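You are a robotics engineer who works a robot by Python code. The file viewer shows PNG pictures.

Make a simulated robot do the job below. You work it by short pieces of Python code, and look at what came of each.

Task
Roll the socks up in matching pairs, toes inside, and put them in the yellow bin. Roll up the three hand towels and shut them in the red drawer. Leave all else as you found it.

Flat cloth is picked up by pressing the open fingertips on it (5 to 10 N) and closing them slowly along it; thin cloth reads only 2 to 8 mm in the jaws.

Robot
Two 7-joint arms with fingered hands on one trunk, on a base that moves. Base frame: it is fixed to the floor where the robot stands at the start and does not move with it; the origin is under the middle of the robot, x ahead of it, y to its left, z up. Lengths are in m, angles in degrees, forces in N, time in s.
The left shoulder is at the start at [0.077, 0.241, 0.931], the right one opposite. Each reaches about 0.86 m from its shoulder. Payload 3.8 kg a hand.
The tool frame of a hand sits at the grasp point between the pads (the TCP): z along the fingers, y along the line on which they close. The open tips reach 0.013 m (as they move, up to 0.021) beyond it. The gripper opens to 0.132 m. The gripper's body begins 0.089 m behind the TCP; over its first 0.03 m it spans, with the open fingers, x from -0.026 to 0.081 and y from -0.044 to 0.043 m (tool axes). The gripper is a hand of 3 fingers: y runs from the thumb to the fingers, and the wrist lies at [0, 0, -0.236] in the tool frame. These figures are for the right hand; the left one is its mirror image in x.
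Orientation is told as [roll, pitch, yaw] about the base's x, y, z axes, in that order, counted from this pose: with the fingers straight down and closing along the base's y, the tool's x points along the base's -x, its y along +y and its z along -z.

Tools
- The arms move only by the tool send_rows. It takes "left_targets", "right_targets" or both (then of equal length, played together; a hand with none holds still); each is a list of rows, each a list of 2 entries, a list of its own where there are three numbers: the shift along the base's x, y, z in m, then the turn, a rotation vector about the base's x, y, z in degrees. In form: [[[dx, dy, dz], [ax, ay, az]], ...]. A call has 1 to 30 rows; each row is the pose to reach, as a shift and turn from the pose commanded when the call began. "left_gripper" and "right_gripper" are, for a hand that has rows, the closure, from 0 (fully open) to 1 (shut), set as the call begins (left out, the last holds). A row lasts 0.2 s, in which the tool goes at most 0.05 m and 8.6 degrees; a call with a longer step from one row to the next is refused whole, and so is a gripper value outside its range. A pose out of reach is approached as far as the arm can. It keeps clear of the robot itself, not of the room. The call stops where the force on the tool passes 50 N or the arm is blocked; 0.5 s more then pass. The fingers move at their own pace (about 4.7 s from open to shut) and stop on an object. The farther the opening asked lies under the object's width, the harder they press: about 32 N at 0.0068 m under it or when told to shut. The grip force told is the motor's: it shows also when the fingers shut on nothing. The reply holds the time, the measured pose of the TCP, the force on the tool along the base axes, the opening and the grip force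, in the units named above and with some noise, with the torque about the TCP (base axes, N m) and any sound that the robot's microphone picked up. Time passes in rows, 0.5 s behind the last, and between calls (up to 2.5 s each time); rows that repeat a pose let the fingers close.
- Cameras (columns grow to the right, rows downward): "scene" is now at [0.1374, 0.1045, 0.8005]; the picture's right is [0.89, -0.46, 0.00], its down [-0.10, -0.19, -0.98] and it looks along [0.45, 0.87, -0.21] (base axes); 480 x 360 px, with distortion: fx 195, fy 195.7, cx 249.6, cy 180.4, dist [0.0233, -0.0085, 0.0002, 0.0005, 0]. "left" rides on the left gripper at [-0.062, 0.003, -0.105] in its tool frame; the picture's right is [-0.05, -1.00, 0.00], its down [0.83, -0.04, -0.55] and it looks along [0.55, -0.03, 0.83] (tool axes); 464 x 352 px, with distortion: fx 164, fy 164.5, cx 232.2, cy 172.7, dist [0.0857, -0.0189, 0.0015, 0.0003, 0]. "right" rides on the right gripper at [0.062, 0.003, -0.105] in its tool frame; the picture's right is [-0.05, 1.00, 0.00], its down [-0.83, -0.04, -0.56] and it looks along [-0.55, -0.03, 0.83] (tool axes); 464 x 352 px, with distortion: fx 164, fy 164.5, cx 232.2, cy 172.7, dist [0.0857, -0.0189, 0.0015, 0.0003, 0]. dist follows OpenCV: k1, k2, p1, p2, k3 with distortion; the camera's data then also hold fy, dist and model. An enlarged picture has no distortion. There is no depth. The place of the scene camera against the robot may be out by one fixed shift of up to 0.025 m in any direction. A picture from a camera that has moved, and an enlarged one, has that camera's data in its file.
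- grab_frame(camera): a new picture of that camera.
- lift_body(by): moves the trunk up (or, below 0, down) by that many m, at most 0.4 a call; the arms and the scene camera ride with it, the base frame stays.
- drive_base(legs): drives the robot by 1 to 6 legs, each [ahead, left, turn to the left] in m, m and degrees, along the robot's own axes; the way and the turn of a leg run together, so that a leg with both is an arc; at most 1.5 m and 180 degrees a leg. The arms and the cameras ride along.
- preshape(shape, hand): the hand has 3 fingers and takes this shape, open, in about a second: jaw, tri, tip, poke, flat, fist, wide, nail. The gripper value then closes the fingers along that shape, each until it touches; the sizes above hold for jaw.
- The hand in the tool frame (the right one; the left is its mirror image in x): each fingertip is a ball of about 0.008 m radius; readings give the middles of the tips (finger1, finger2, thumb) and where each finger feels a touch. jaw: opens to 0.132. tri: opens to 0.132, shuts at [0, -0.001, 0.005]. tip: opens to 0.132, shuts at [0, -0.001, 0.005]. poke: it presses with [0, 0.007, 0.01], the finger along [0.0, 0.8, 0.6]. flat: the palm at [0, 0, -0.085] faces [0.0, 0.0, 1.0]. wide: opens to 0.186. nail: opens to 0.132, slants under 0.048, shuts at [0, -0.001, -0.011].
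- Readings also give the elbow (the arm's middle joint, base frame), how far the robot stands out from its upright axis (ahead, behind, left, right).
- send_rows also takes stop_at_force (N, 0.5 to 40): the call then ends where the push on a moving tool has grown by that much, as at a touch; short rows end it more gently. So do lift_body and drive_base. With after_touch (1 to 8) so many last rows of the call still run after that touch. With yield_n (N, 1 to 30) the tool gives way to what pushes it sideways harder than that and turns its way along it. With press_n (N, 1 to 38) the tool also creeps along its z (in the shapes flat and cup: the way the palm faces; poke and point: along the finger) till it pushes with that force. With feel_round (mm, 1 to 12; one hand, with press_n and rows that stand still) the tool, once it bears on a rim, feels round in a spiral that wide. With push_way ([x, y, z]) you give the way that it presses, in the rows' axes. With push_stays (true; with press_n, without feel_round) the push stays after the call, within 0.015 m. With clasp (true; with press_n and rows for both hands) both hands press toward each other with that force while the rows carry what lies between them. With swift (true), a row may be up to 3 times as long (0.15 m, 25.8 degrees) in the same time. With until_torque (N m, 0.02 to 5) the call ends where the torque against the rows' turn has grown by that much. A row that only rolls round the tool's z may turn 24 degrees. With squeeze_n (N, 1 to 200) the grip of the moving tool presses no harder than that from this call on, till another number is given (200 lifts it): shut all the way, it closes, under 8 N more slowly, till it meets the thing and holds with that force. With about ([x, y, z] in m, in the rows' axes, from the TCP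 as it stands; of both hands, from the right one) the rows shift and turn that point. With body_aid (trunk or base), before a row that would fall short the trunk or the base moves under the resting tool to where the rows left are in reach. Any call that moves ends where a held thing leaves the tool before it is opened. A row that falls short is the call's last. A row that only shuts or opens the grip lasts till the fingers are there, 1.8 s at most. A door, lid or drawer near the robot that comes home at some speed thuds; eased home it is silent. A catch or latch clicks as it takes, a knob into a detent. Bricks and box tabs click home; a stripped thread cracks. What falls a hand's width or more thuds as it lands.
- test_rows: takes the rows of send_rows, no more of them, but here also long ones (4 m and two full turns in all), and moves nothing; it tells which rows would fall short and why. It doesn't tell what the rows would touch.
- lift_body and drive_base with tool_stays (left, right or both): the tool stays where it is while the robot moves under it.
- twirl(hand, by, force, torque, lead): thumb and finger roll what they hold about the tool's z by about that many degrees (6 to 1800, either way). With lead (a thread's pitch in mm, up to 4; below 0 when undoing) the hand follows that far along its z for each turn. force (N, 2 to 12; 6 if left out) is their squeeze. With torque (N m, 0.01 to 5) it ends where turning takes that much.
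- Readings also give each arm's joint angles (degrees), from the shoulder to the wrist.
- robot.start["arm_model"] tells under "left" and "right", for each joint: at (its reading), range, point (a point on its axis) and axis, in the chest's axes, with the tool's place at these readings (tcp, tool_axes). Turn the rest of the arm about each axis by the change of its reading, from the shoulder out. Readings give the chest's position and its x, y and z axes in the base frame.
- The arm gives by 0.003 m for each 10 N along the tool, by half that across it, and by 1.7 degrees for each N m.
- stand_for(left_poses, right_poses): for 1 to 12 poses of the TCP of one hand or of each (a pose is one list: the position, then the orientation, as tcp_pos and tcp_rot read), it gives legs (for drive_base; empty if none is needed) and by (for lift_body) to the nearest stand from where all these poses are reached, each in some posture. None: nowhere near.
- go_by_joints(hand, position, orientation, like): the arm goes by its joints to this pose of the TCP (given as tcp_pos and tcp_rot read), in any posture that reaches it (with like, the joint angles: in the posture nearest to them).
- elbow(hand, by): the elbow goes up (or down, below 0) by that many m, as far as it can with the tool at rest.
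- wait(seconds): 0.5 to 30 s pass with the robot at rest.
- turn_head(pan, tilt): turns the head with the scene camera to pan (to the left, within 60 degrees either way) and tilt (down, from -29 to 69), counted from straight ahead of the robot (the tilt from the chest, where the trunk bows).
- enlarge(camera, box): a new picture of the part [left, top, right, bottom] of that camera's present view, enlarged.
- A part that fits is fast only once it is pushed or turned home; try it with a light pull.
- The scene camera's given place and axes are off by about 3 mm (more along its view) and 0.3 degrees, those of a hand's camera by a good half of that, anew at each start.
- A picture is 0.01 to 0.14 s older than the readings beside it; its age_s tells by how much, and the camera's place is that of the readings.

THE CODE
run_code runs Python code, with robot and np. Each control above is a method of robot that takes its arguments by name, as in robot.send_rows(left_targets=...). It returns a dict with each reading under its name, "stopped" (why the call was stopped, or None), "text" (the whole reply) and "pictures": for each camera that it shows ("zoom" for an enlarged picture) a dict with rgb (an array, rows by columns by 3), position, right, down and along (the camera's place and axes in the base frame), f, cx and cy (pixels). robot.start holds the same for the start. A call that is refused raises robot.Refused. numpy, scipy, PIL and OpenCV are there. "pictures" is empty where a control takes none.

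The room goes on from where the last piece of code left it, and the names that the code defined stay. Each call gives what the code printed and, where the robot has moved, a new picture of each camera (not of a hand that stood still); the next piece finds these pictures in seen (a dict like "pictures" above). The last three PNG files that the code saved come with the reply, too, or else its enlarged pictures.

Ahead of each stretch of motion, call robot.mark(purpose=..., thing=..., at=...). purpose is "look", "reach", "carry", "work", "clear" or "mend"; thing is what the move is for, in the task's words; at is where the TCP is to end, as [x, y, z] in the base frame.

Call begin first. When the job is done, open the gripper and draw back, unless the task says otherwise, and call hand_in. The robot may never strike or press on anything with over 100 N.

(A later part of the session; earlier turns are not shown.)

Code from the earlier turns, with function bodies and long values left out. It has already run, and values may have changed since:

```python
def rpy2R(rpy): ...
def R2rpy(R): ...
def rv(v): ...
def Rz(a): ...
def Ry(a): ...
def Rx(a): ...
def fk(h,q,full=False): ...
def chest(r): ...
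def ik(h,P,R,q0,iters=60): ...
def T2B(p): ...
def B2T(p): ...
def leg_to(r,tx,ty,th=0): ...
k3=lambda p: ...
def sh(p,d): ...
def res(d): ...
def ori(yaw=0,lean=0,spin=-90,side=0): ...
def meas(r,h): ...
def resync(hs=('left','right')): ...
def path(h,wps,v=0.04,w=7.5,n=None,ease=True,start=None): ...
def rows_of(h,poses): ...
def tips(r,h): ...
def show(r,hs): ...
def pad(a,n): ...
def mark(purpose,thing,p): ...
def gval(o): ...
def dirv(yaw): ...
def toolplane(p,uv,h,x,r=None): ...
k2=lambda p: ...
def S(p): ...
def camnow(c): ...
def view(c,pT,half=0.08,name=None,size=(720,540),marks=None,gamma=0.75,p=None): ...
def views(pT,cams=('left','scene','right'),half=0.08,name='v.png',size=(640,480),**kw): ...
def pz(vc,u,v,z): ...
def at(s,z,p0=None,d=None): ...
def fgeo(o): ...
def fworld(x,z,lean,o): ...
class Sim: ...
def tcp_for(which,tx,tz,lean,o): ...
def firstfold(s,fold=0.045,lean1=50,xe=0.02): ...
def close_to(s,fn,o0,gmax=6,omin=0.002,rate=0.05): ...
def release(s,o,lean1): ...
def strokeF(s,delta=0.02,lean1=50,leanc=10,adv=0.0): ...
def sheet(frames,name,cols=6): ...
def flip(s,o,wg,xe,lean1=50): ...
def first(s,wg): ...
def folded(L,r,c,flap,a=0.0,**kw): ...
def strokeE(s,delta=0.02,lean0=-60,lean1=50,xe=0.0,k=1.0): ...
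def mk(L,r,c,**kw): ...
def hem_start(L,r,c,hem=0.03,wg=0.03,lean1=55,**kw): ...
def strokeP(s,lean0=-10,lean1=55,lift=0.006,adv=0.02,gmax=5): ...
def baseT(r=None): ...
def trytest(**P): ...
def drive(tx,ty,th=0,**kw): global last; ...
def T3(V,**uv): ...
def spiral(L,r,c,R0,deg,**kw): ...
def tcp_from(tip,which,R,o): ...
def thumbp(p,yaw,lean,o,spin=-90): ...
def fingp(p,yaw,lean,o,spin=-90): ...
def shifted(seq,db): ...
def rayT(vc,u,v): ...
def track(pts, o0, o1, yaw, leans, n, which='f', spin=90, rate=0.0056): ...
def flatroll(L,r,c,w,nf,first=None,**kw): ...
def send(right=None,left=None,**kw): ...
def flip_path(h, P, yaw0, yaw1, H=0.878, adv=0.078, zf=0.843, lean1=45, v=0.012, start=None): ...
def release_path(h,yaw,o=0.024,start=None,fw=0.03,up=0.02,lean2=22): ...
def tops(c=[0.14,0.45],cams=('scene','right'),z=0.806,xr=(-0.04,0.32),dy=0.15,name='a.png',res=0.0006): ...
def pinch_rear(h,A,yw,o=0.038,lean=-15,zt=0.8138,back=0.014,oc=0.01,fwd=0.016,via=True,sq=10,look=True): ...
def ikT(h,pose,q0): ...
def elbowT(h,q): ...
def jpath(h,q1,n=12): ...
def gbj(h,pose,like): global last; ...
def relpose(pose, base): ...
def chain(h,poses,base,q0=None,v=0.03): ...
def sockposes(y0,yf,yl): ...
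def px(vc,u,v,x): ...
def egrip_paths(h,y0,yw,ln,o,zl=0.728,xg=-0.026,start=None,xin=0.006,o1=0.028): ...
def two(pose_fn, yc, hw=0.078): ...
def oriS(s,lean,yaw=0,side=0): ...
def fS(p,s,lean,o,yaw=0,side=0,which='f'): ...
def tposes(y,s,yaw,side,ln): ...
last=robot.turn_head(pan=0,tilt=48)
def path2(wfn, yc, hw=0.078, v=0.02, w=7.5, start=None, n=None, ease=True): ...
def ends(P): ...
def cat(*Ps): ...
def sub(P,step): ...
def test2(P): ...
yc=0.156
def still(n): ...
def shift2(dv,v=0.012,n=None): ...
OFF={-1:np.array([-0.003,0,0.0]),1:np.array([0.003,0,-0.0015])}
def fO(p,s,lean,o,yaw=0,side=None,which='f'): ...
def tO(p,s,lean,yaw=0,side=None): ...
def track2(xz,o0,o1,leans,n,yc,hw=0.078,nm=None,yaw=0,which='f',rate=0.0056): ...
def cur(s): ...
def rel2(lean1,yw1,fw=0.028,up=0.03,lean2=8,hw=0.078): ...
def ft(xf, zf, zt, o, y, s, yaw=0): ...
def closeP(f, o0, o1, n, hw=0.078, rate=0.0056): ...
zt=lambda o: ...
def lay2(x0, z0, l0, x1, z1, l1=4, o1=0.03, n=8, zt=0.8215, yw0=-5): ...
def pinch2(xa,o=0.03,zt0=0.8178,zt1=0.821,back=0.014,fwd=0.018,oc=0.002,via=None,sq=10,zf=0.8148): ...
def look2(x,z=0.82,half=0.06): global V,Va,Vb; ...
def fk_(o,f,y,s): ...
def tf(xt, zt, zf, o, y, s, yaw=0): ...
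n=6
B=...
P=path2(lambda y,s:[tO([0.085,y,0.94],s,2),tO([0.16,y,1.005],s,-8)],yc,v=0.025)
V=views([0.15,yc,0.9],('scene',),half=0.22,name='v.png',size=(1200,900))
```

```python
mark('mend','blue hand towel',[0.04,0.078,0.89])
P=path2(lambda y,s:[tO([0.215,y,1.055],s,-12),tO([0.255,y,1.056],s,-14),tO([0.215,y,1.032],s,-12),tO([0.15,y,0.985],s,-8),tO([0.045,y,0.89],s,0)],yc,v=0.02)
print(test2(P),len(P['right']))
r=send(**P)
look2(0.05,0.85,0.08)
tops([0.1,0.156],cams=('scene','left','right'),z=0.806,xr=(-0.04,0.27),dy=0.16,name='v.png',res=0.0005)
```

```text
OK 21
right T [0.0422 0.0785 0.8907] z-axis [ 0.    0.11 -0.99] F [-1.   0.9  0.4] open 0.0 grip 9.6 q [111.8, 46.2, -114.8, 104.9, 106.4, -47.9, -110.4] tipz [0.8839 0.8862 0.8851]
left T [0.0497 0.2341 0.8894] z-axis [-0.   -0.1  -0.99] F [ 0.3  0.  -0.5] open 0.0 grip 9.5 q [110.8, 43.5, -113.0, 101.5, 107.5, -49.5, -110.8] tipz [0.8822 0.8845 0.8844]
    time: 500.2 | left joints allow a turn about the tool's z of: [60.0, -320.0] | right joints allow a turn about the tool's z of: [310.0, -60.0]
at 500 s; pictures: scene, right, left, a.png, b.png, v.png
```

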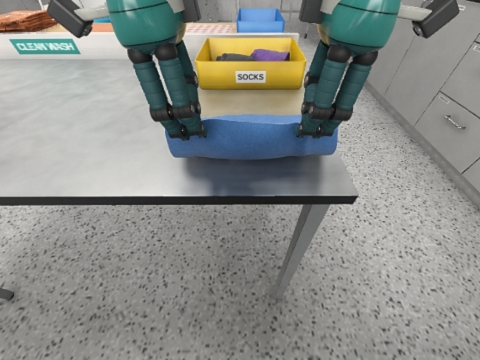

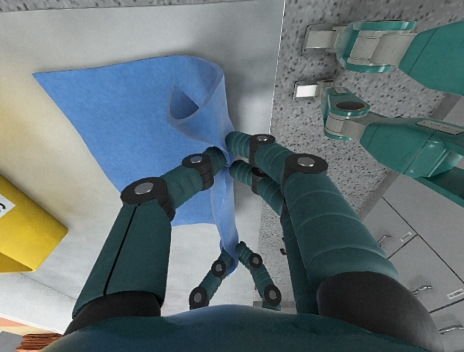

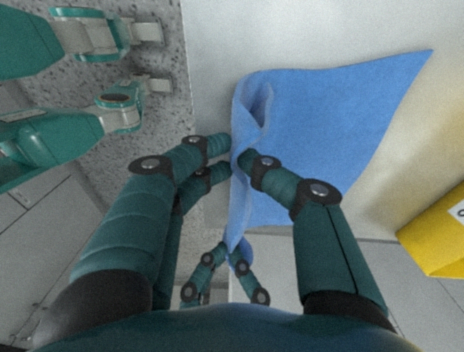

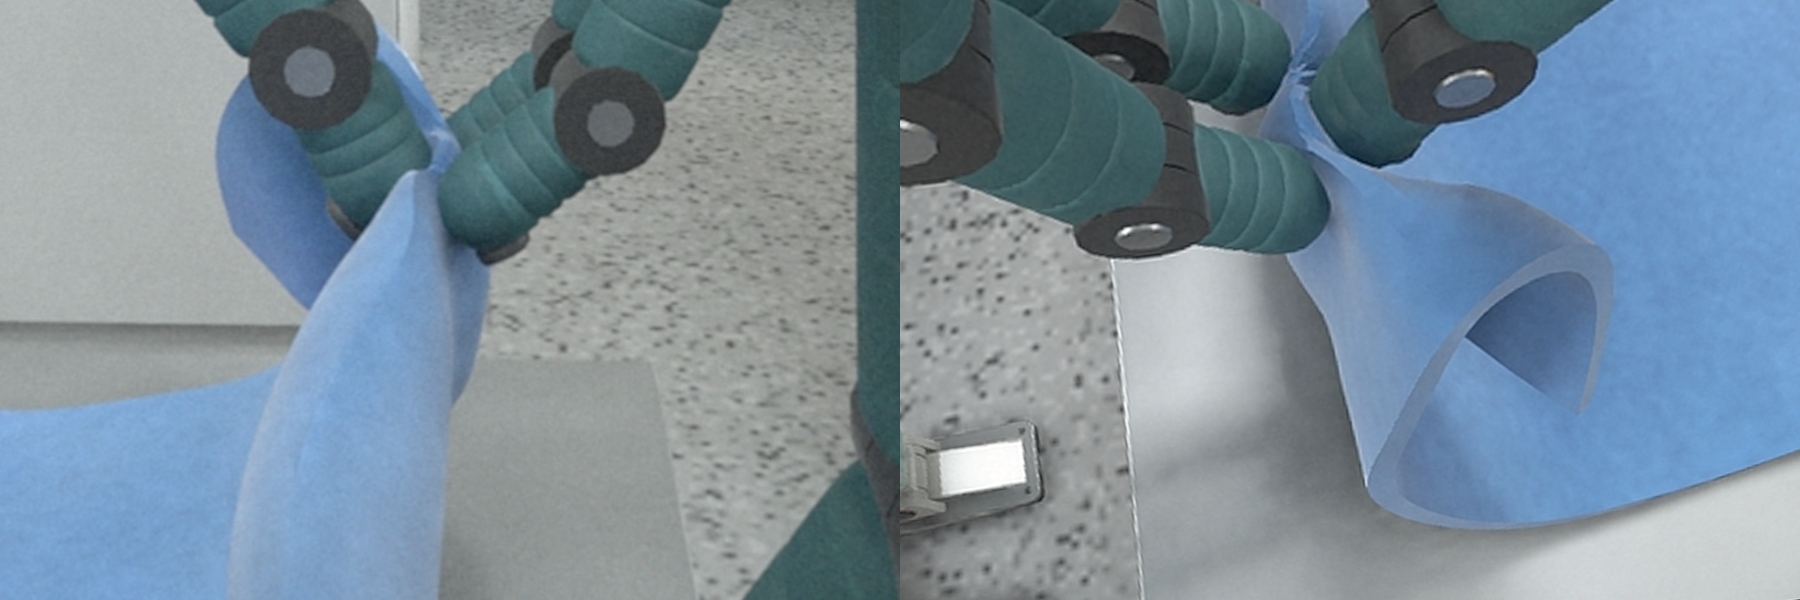

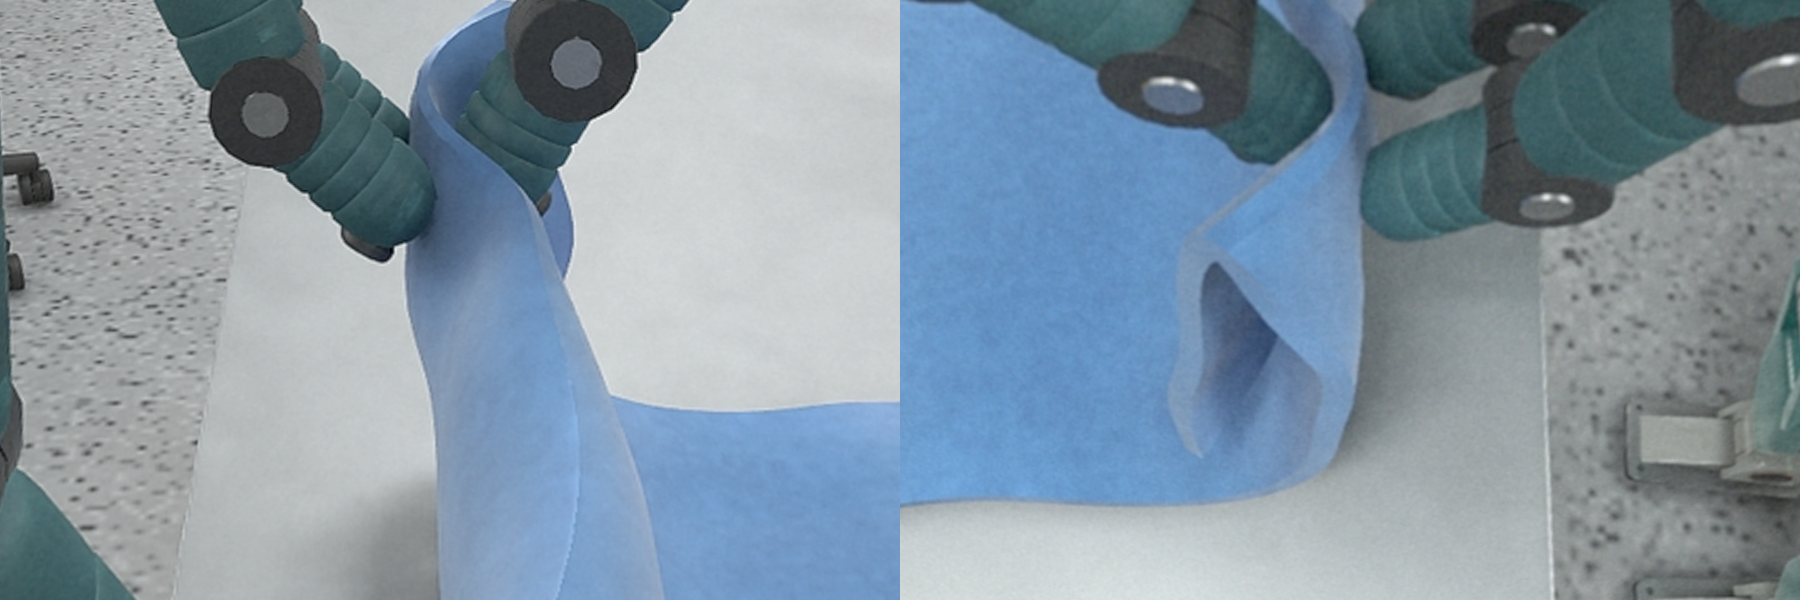

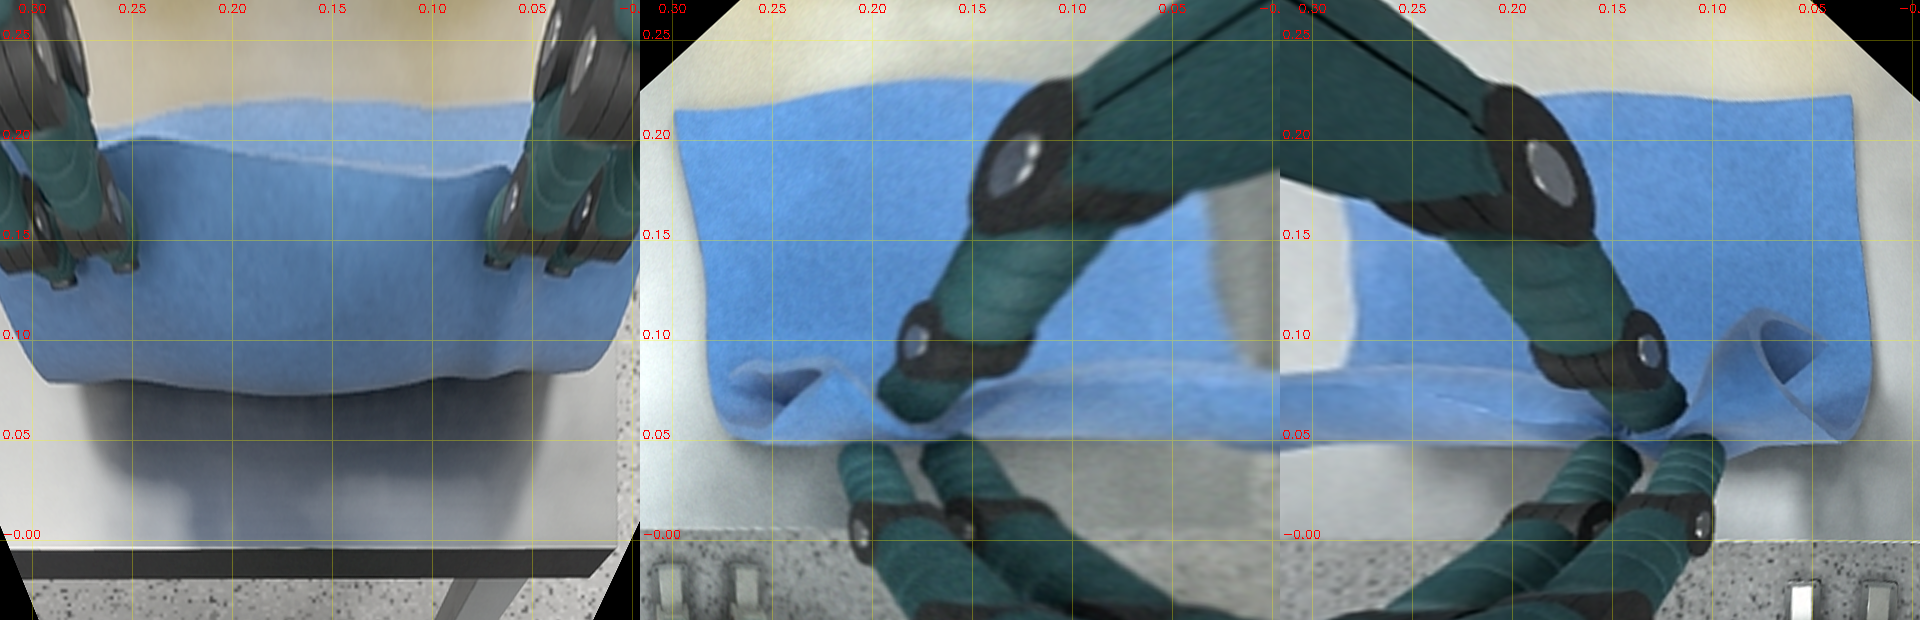

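```python
mark('work','blue hand towel',[0.058,0.078,0.831])
P=path2(lambda y,s:[tO([0.024,y,0.868],s,8),tO([0.020,y,0.854],s,18),tO([0.036,y,0.842],s,30),tO([0.056,y,0.831],s,40)],yc,v=0.011)
print(test2(P),len(P['right']))
r=send(**P)
look2(0.045,0.825,0.06)
```

```text
OK 10
right T [0.0526 0.0792 0.8324] z-axis [-0.64  0.11 -0.76] F [-1.4  1.2  1.5] open 0.0 grip 9.6 q [89.2, 21.3, -104.9, 40.3, 137.3, -94.9, -149.9] tipz [0.8287 0.8327 0.8215]
left T [0.0588 0.2346 0.8297] z-axis [-0.64 -0.11 -0.76] F [ 0.1  0.3 -0.6] open 0.0 grip 10.0 q [88.1, 16.5, -103.7, 32.1, 136.5, -97.9, -151.2] tipz [0.8298 0.8321 0.8199]
    time: 502.7 | left joints allow a turn about the tool's z of: [20.0, -330.0] | right joints allow a turn about the tool's z of: [330.0, -20.0]
at 503 s; pictures: scene, right, left, v.png, a.png, b.png
```

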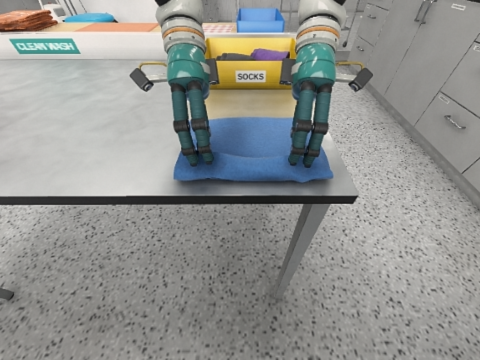

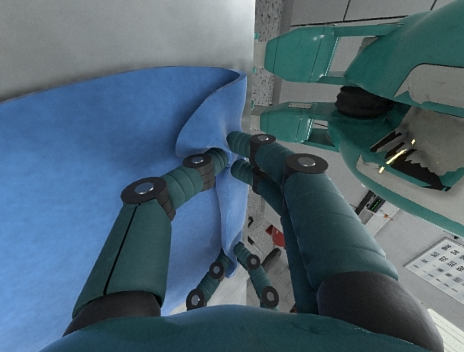

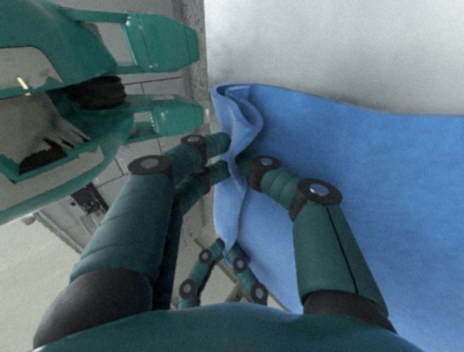

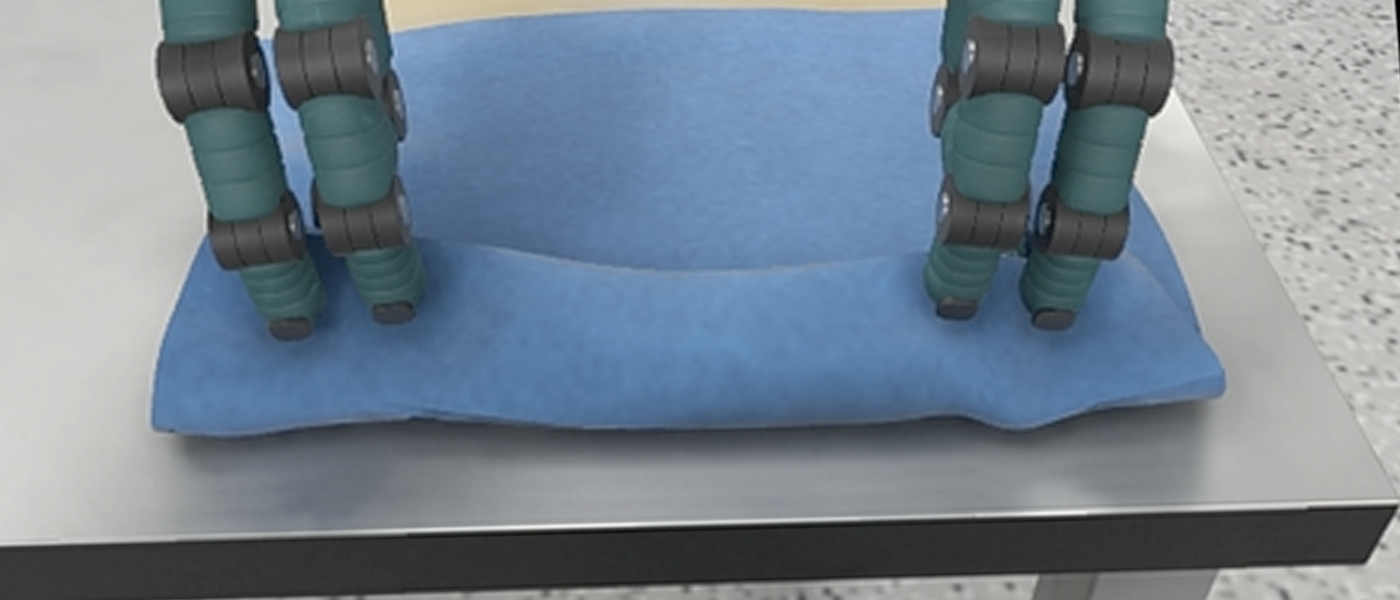

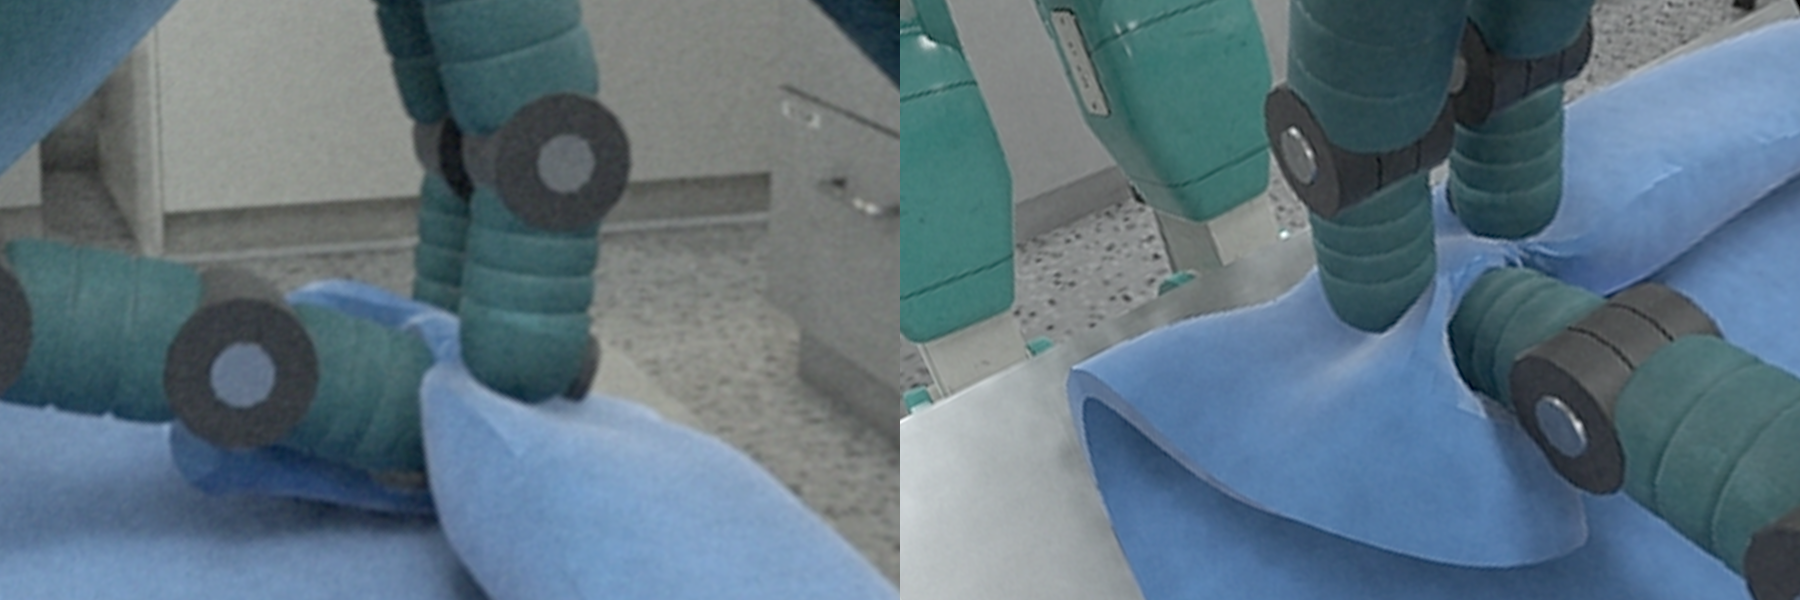

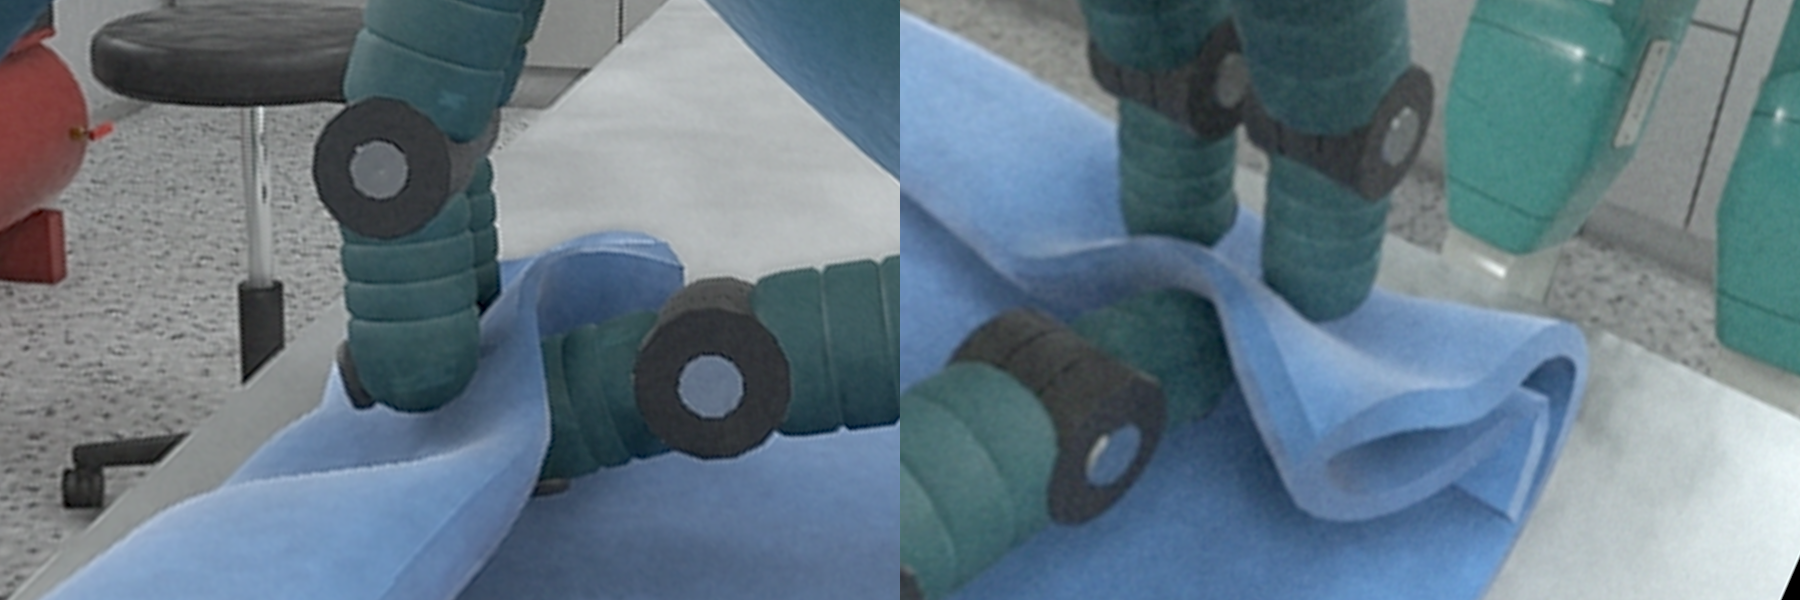

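```python
mark('work','blue hand towel',[0.022,0.078,0.826])
A=path2(lambda y,s:[tO([0.056,y,0.8245],s,40)],yc,n=2)
B=path2(lambda y,s:[tO([0.023,y,0.8245],s,40)],yc,v=0.009,start=ends(A))
print(test2(cat(A,B)))
r=send(**cat(A,B))
look2(0.015,0.82,0.06)
tops([0.1,0.156],cams=('scene','left','right'),z=0.806,xr=(-0.04,0.27),dy=0.16,name='v.png',res=0.0005)
```

```text
OK
right T [0.0206 0.079  0.827 ] z-axis [-0.64  0.11 -0.76] F [-0.   1.3  7.6] open 0.0 grip 9.5 q [90.4, 27.8, -106.1, 56.6, 137.6, -86.7, -144.0] tipz [0.8233 0.8273 0.8161]
left T [0.0251 0.2343 0.8235] z-axis [-0.64 -0.11 -0.76] F [0.7 0.4 1.5] open 0.0 grip 10.1 q [89.6, 24.6, -105.0, 52.2, 137.3, -88.3, -144.0] tipz [0.8236 0.8259 0.8137]
    time: 504.7 | left joints allow a turn about the tool's z of: [30.0, -320.0] | right joints allow a turn about the tool's z of: [320.0, -30.0]
at 505 s; pictures: scene, right, left, a.png, b.png, v.png
```

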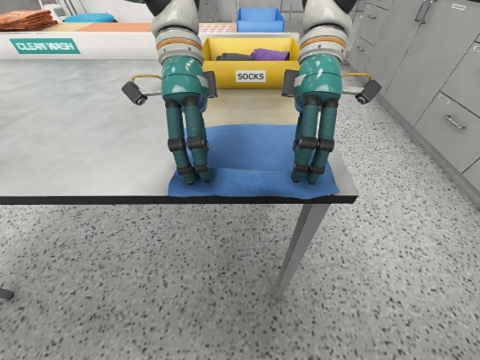

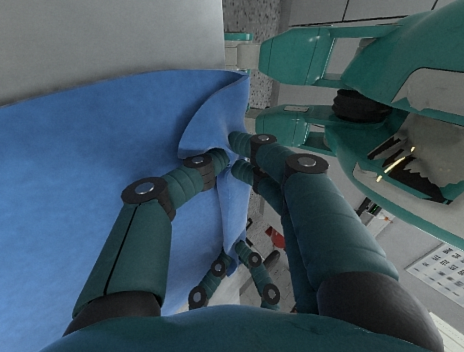

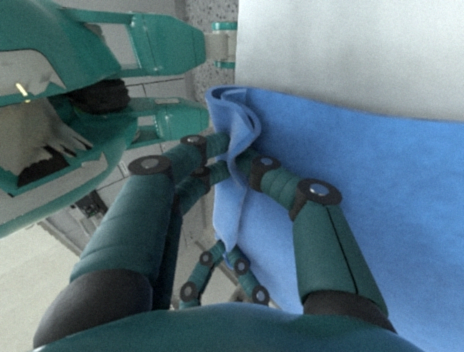

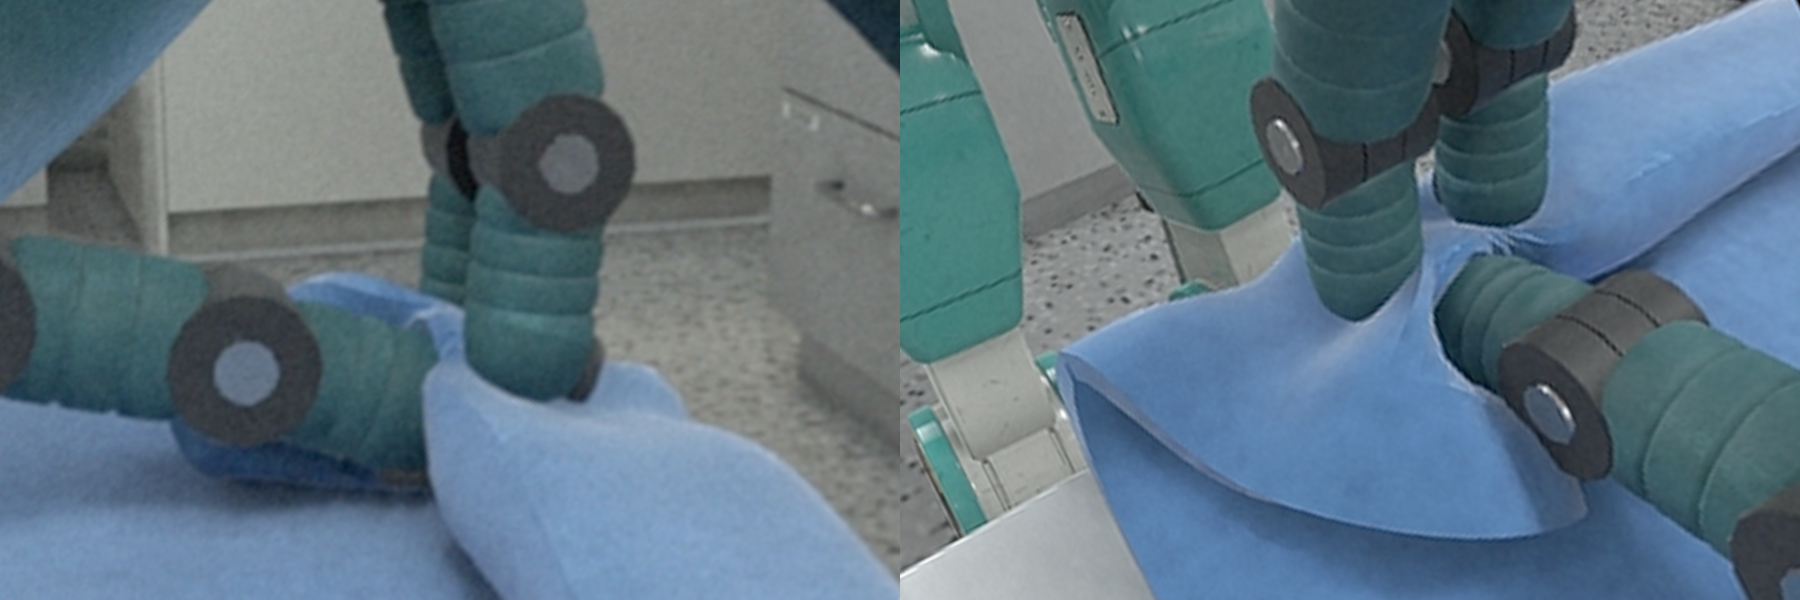

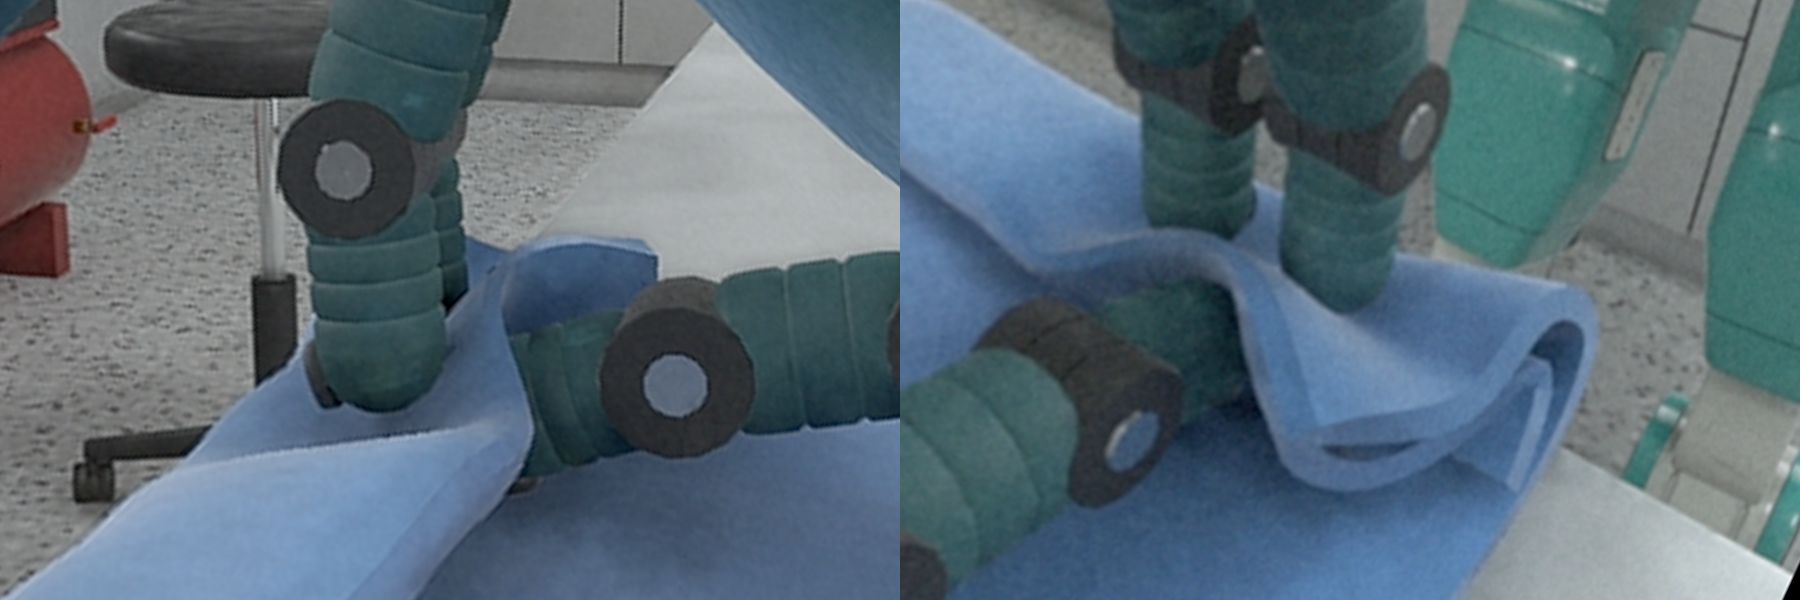

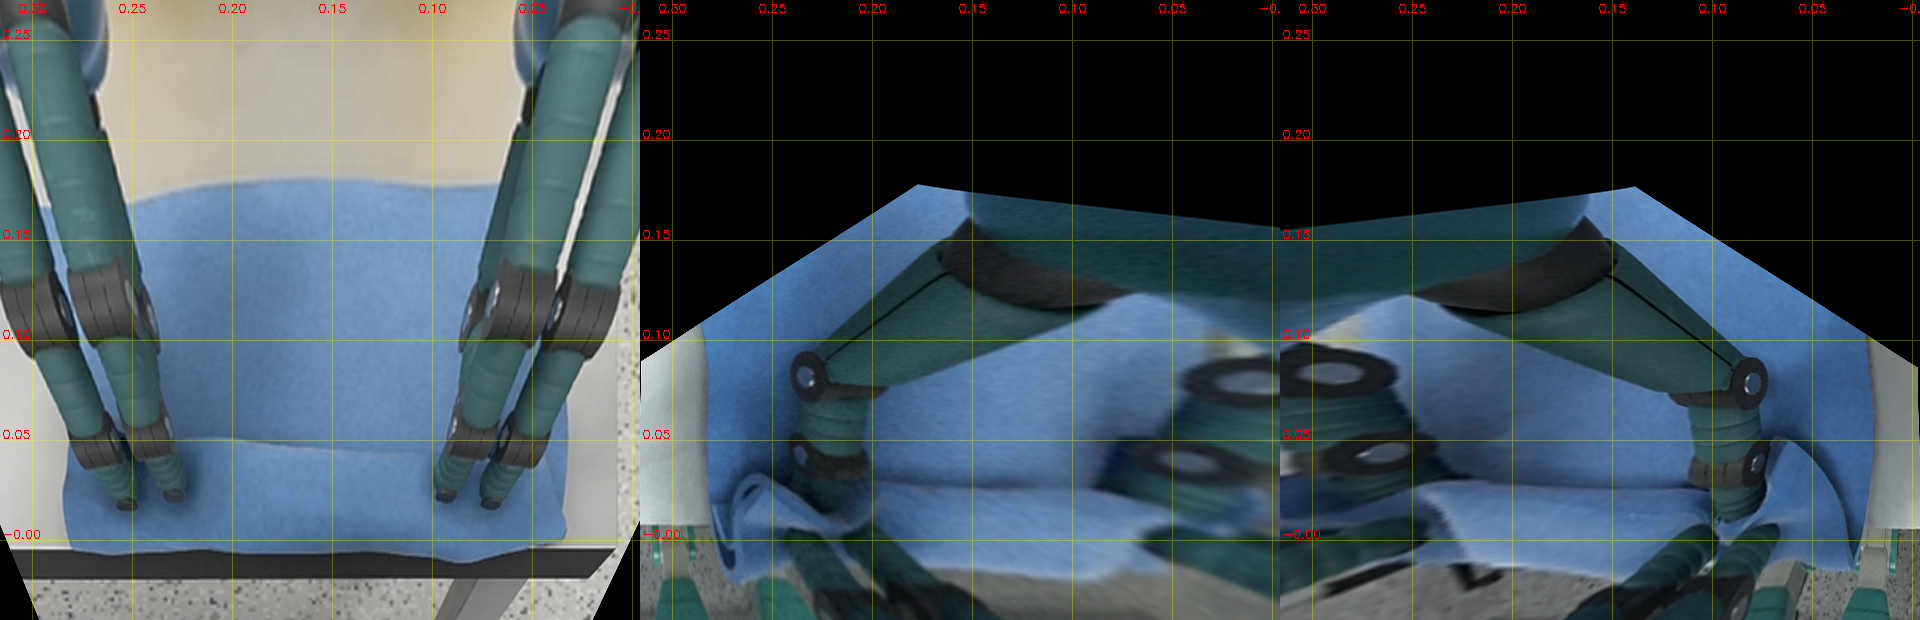

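```python
mark('work','blue hand towel',[0.04,0.078,0.83])
A=path2(lambda y,s:[tO([0.0235,y,0.831],s,40)],yc,n=1)
fp=tips(last,'right')[:2].mean(0)-OFF[-1];print(fp)
B=lay2(0.0135,0.8315,40,0.021,0.8265,l1=4,o1=0.03,n=8,yw0=0)
print(test2(cat(A,B)))
r=send(**A,quiet=True)
r=send(**B,rg=gval(0.03),lg=gval(0.03))
look2(0.015,0.82,0.06)
```

```text
[0.01570316 0.07992121 0.82528537]
OK
right T [0.0414 0.0781 0.8301] z-axis [-0.06  0.11 -0.99] F [-0.7  0.8  0.8] open 0.0244 grip 3.4 q [105.4, 41.4, -116.9, 98.1, 108.2, -45.0, -114.6] tipz [0.8258 0.83   0.8277]
left T [0.0471 0.2345 0.8291] z-axis [-0.07 -0.11 -0.99] F [0.  0.1 0.1] open 0.0299 grip 0.0 q [104.9, 38.7, -115.7, 94.7, 110.2, -46.5, -116.0] tipz [0.8243 0.827  0.8241]
    time: 507.4 | left joints allow a turn about the tool's z of: [60.0, -320.0] | right joints allow a turn about the tool's z of: [320.0, -60.0]
at 507 s; pictures: scene, right, left, v.png, a.png, b.png
```

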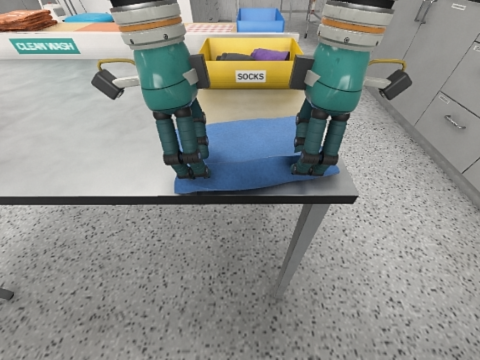

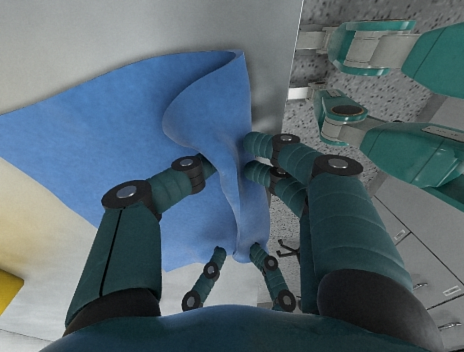

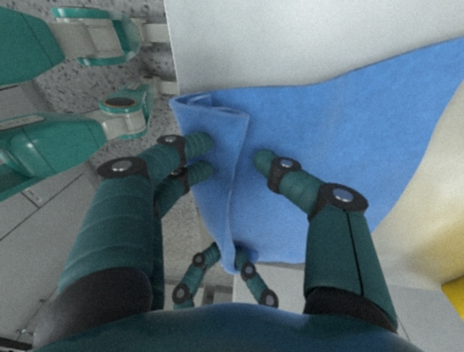

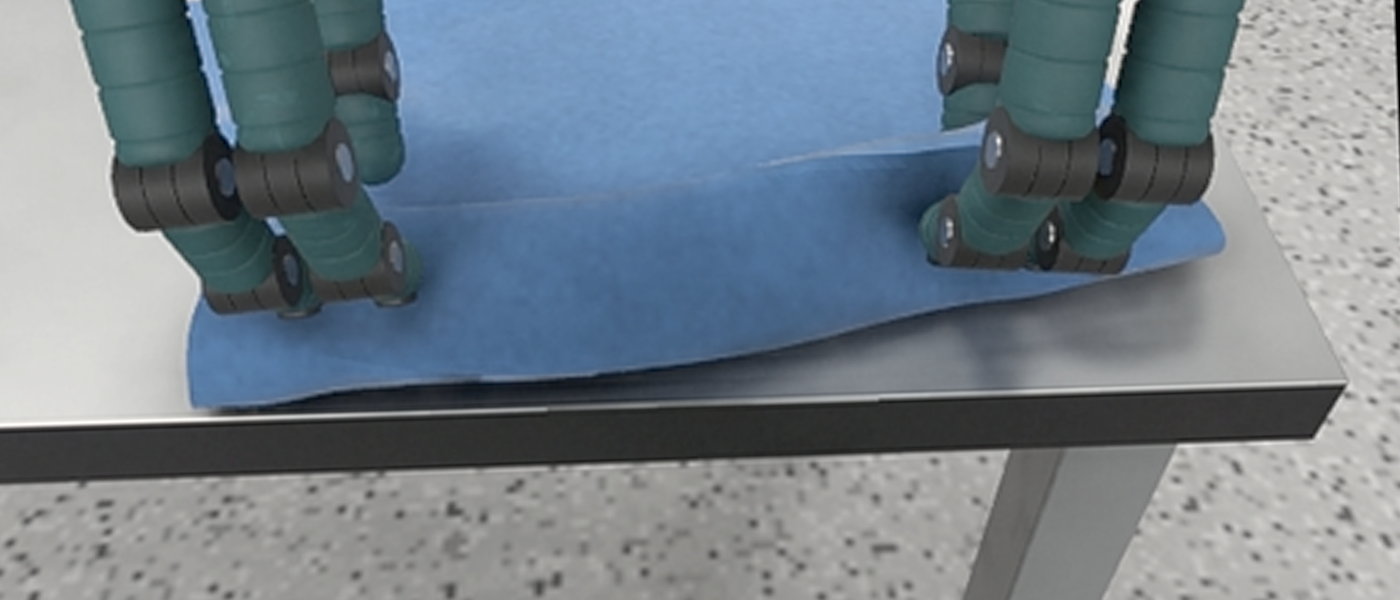

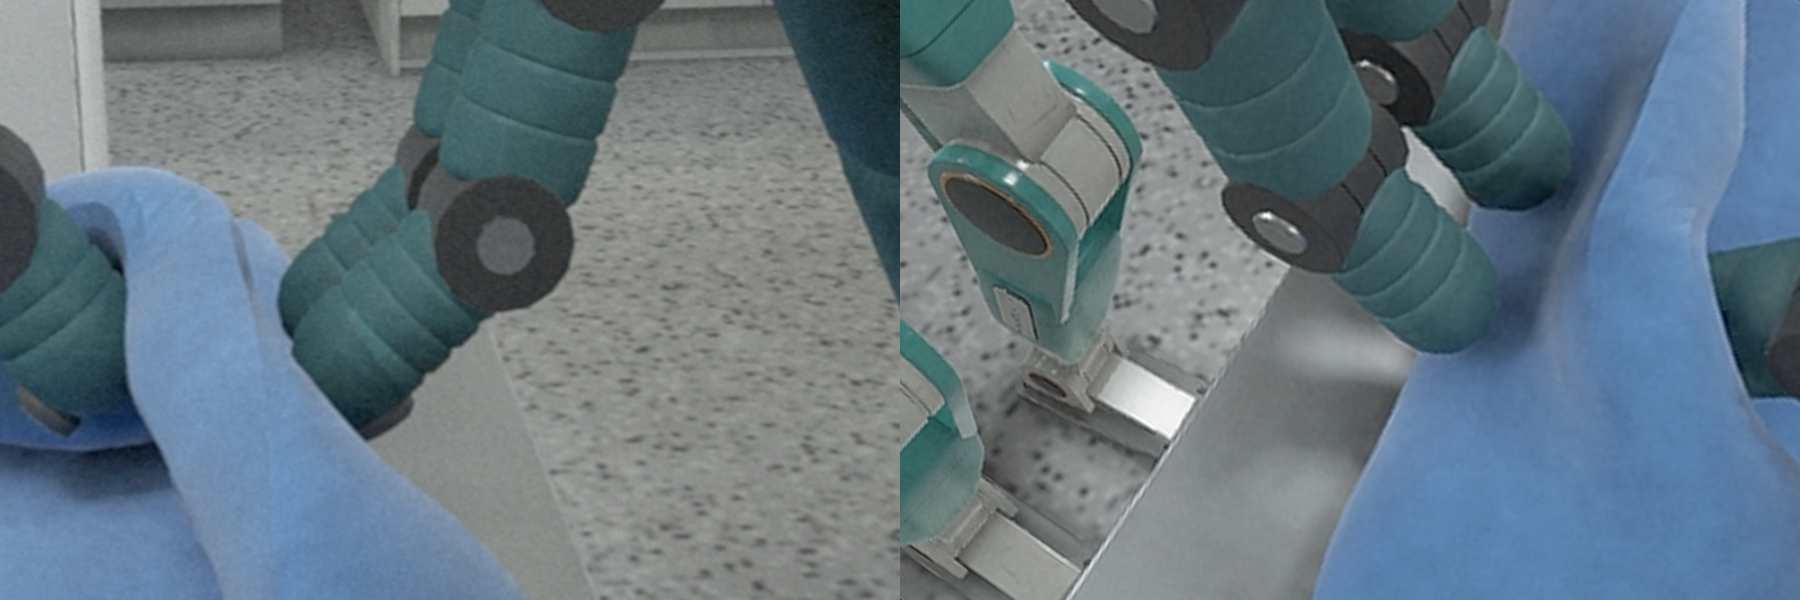

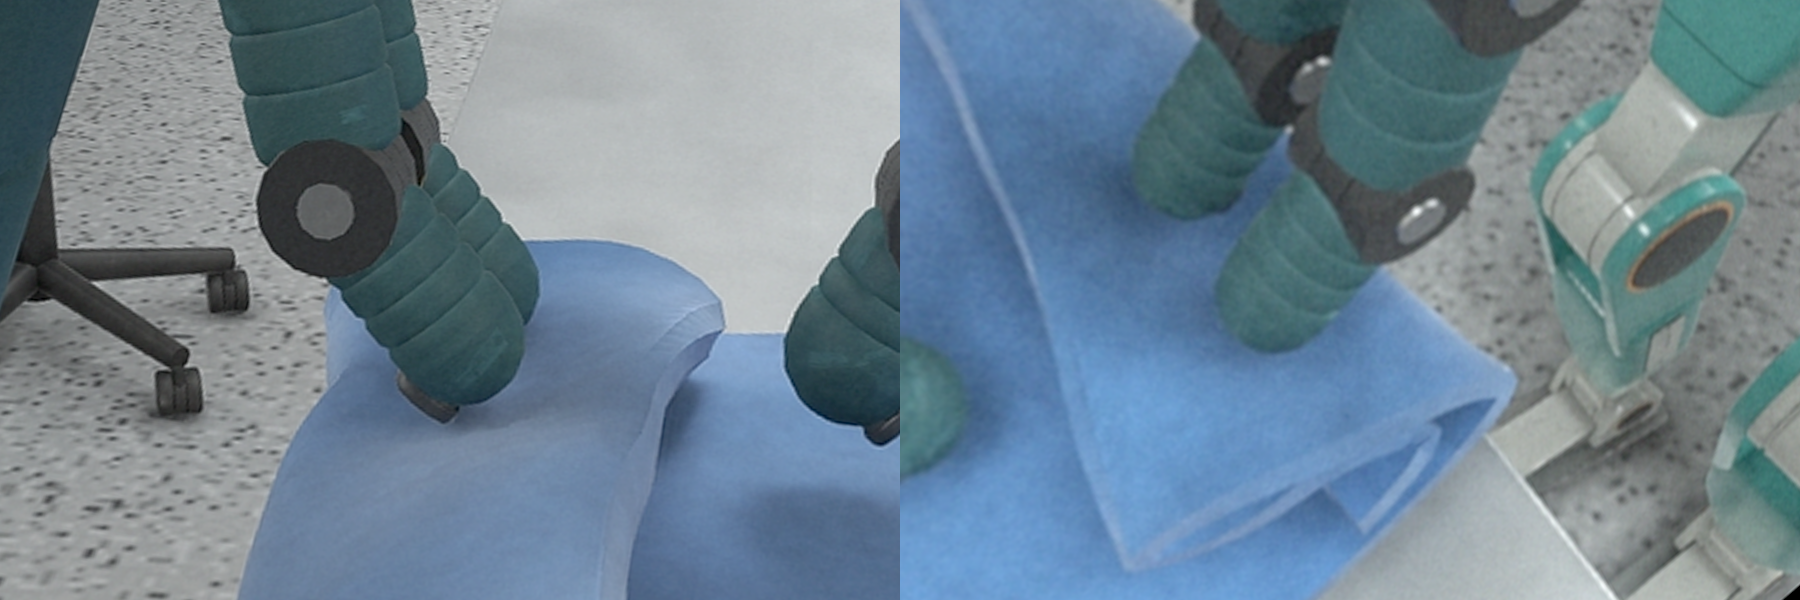

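```python
print(last['right_fingertips'],tips(last,'right'))
Va=views([0.062,0.075,0.825],('left','right'),half=0.05,name='a.png',size=(950,800))
V=views([0.062,0.06,0.82],('scene',),half=0.08,name='v.png',size=(1200,800))
```

```text
[[0.012, 0.0155, 0.004], [-0.0123, 0.0158, 0.0025], [-0.0002, -0.0161, 0.0014]] [[0.02548714 0.0666907  0.82580984]
 [0.02557763 0.09067825 0.82998346]
 [0.0573341  0.07836788 0.82770061]]
at 507 s; pictures: a.png, v.png
```

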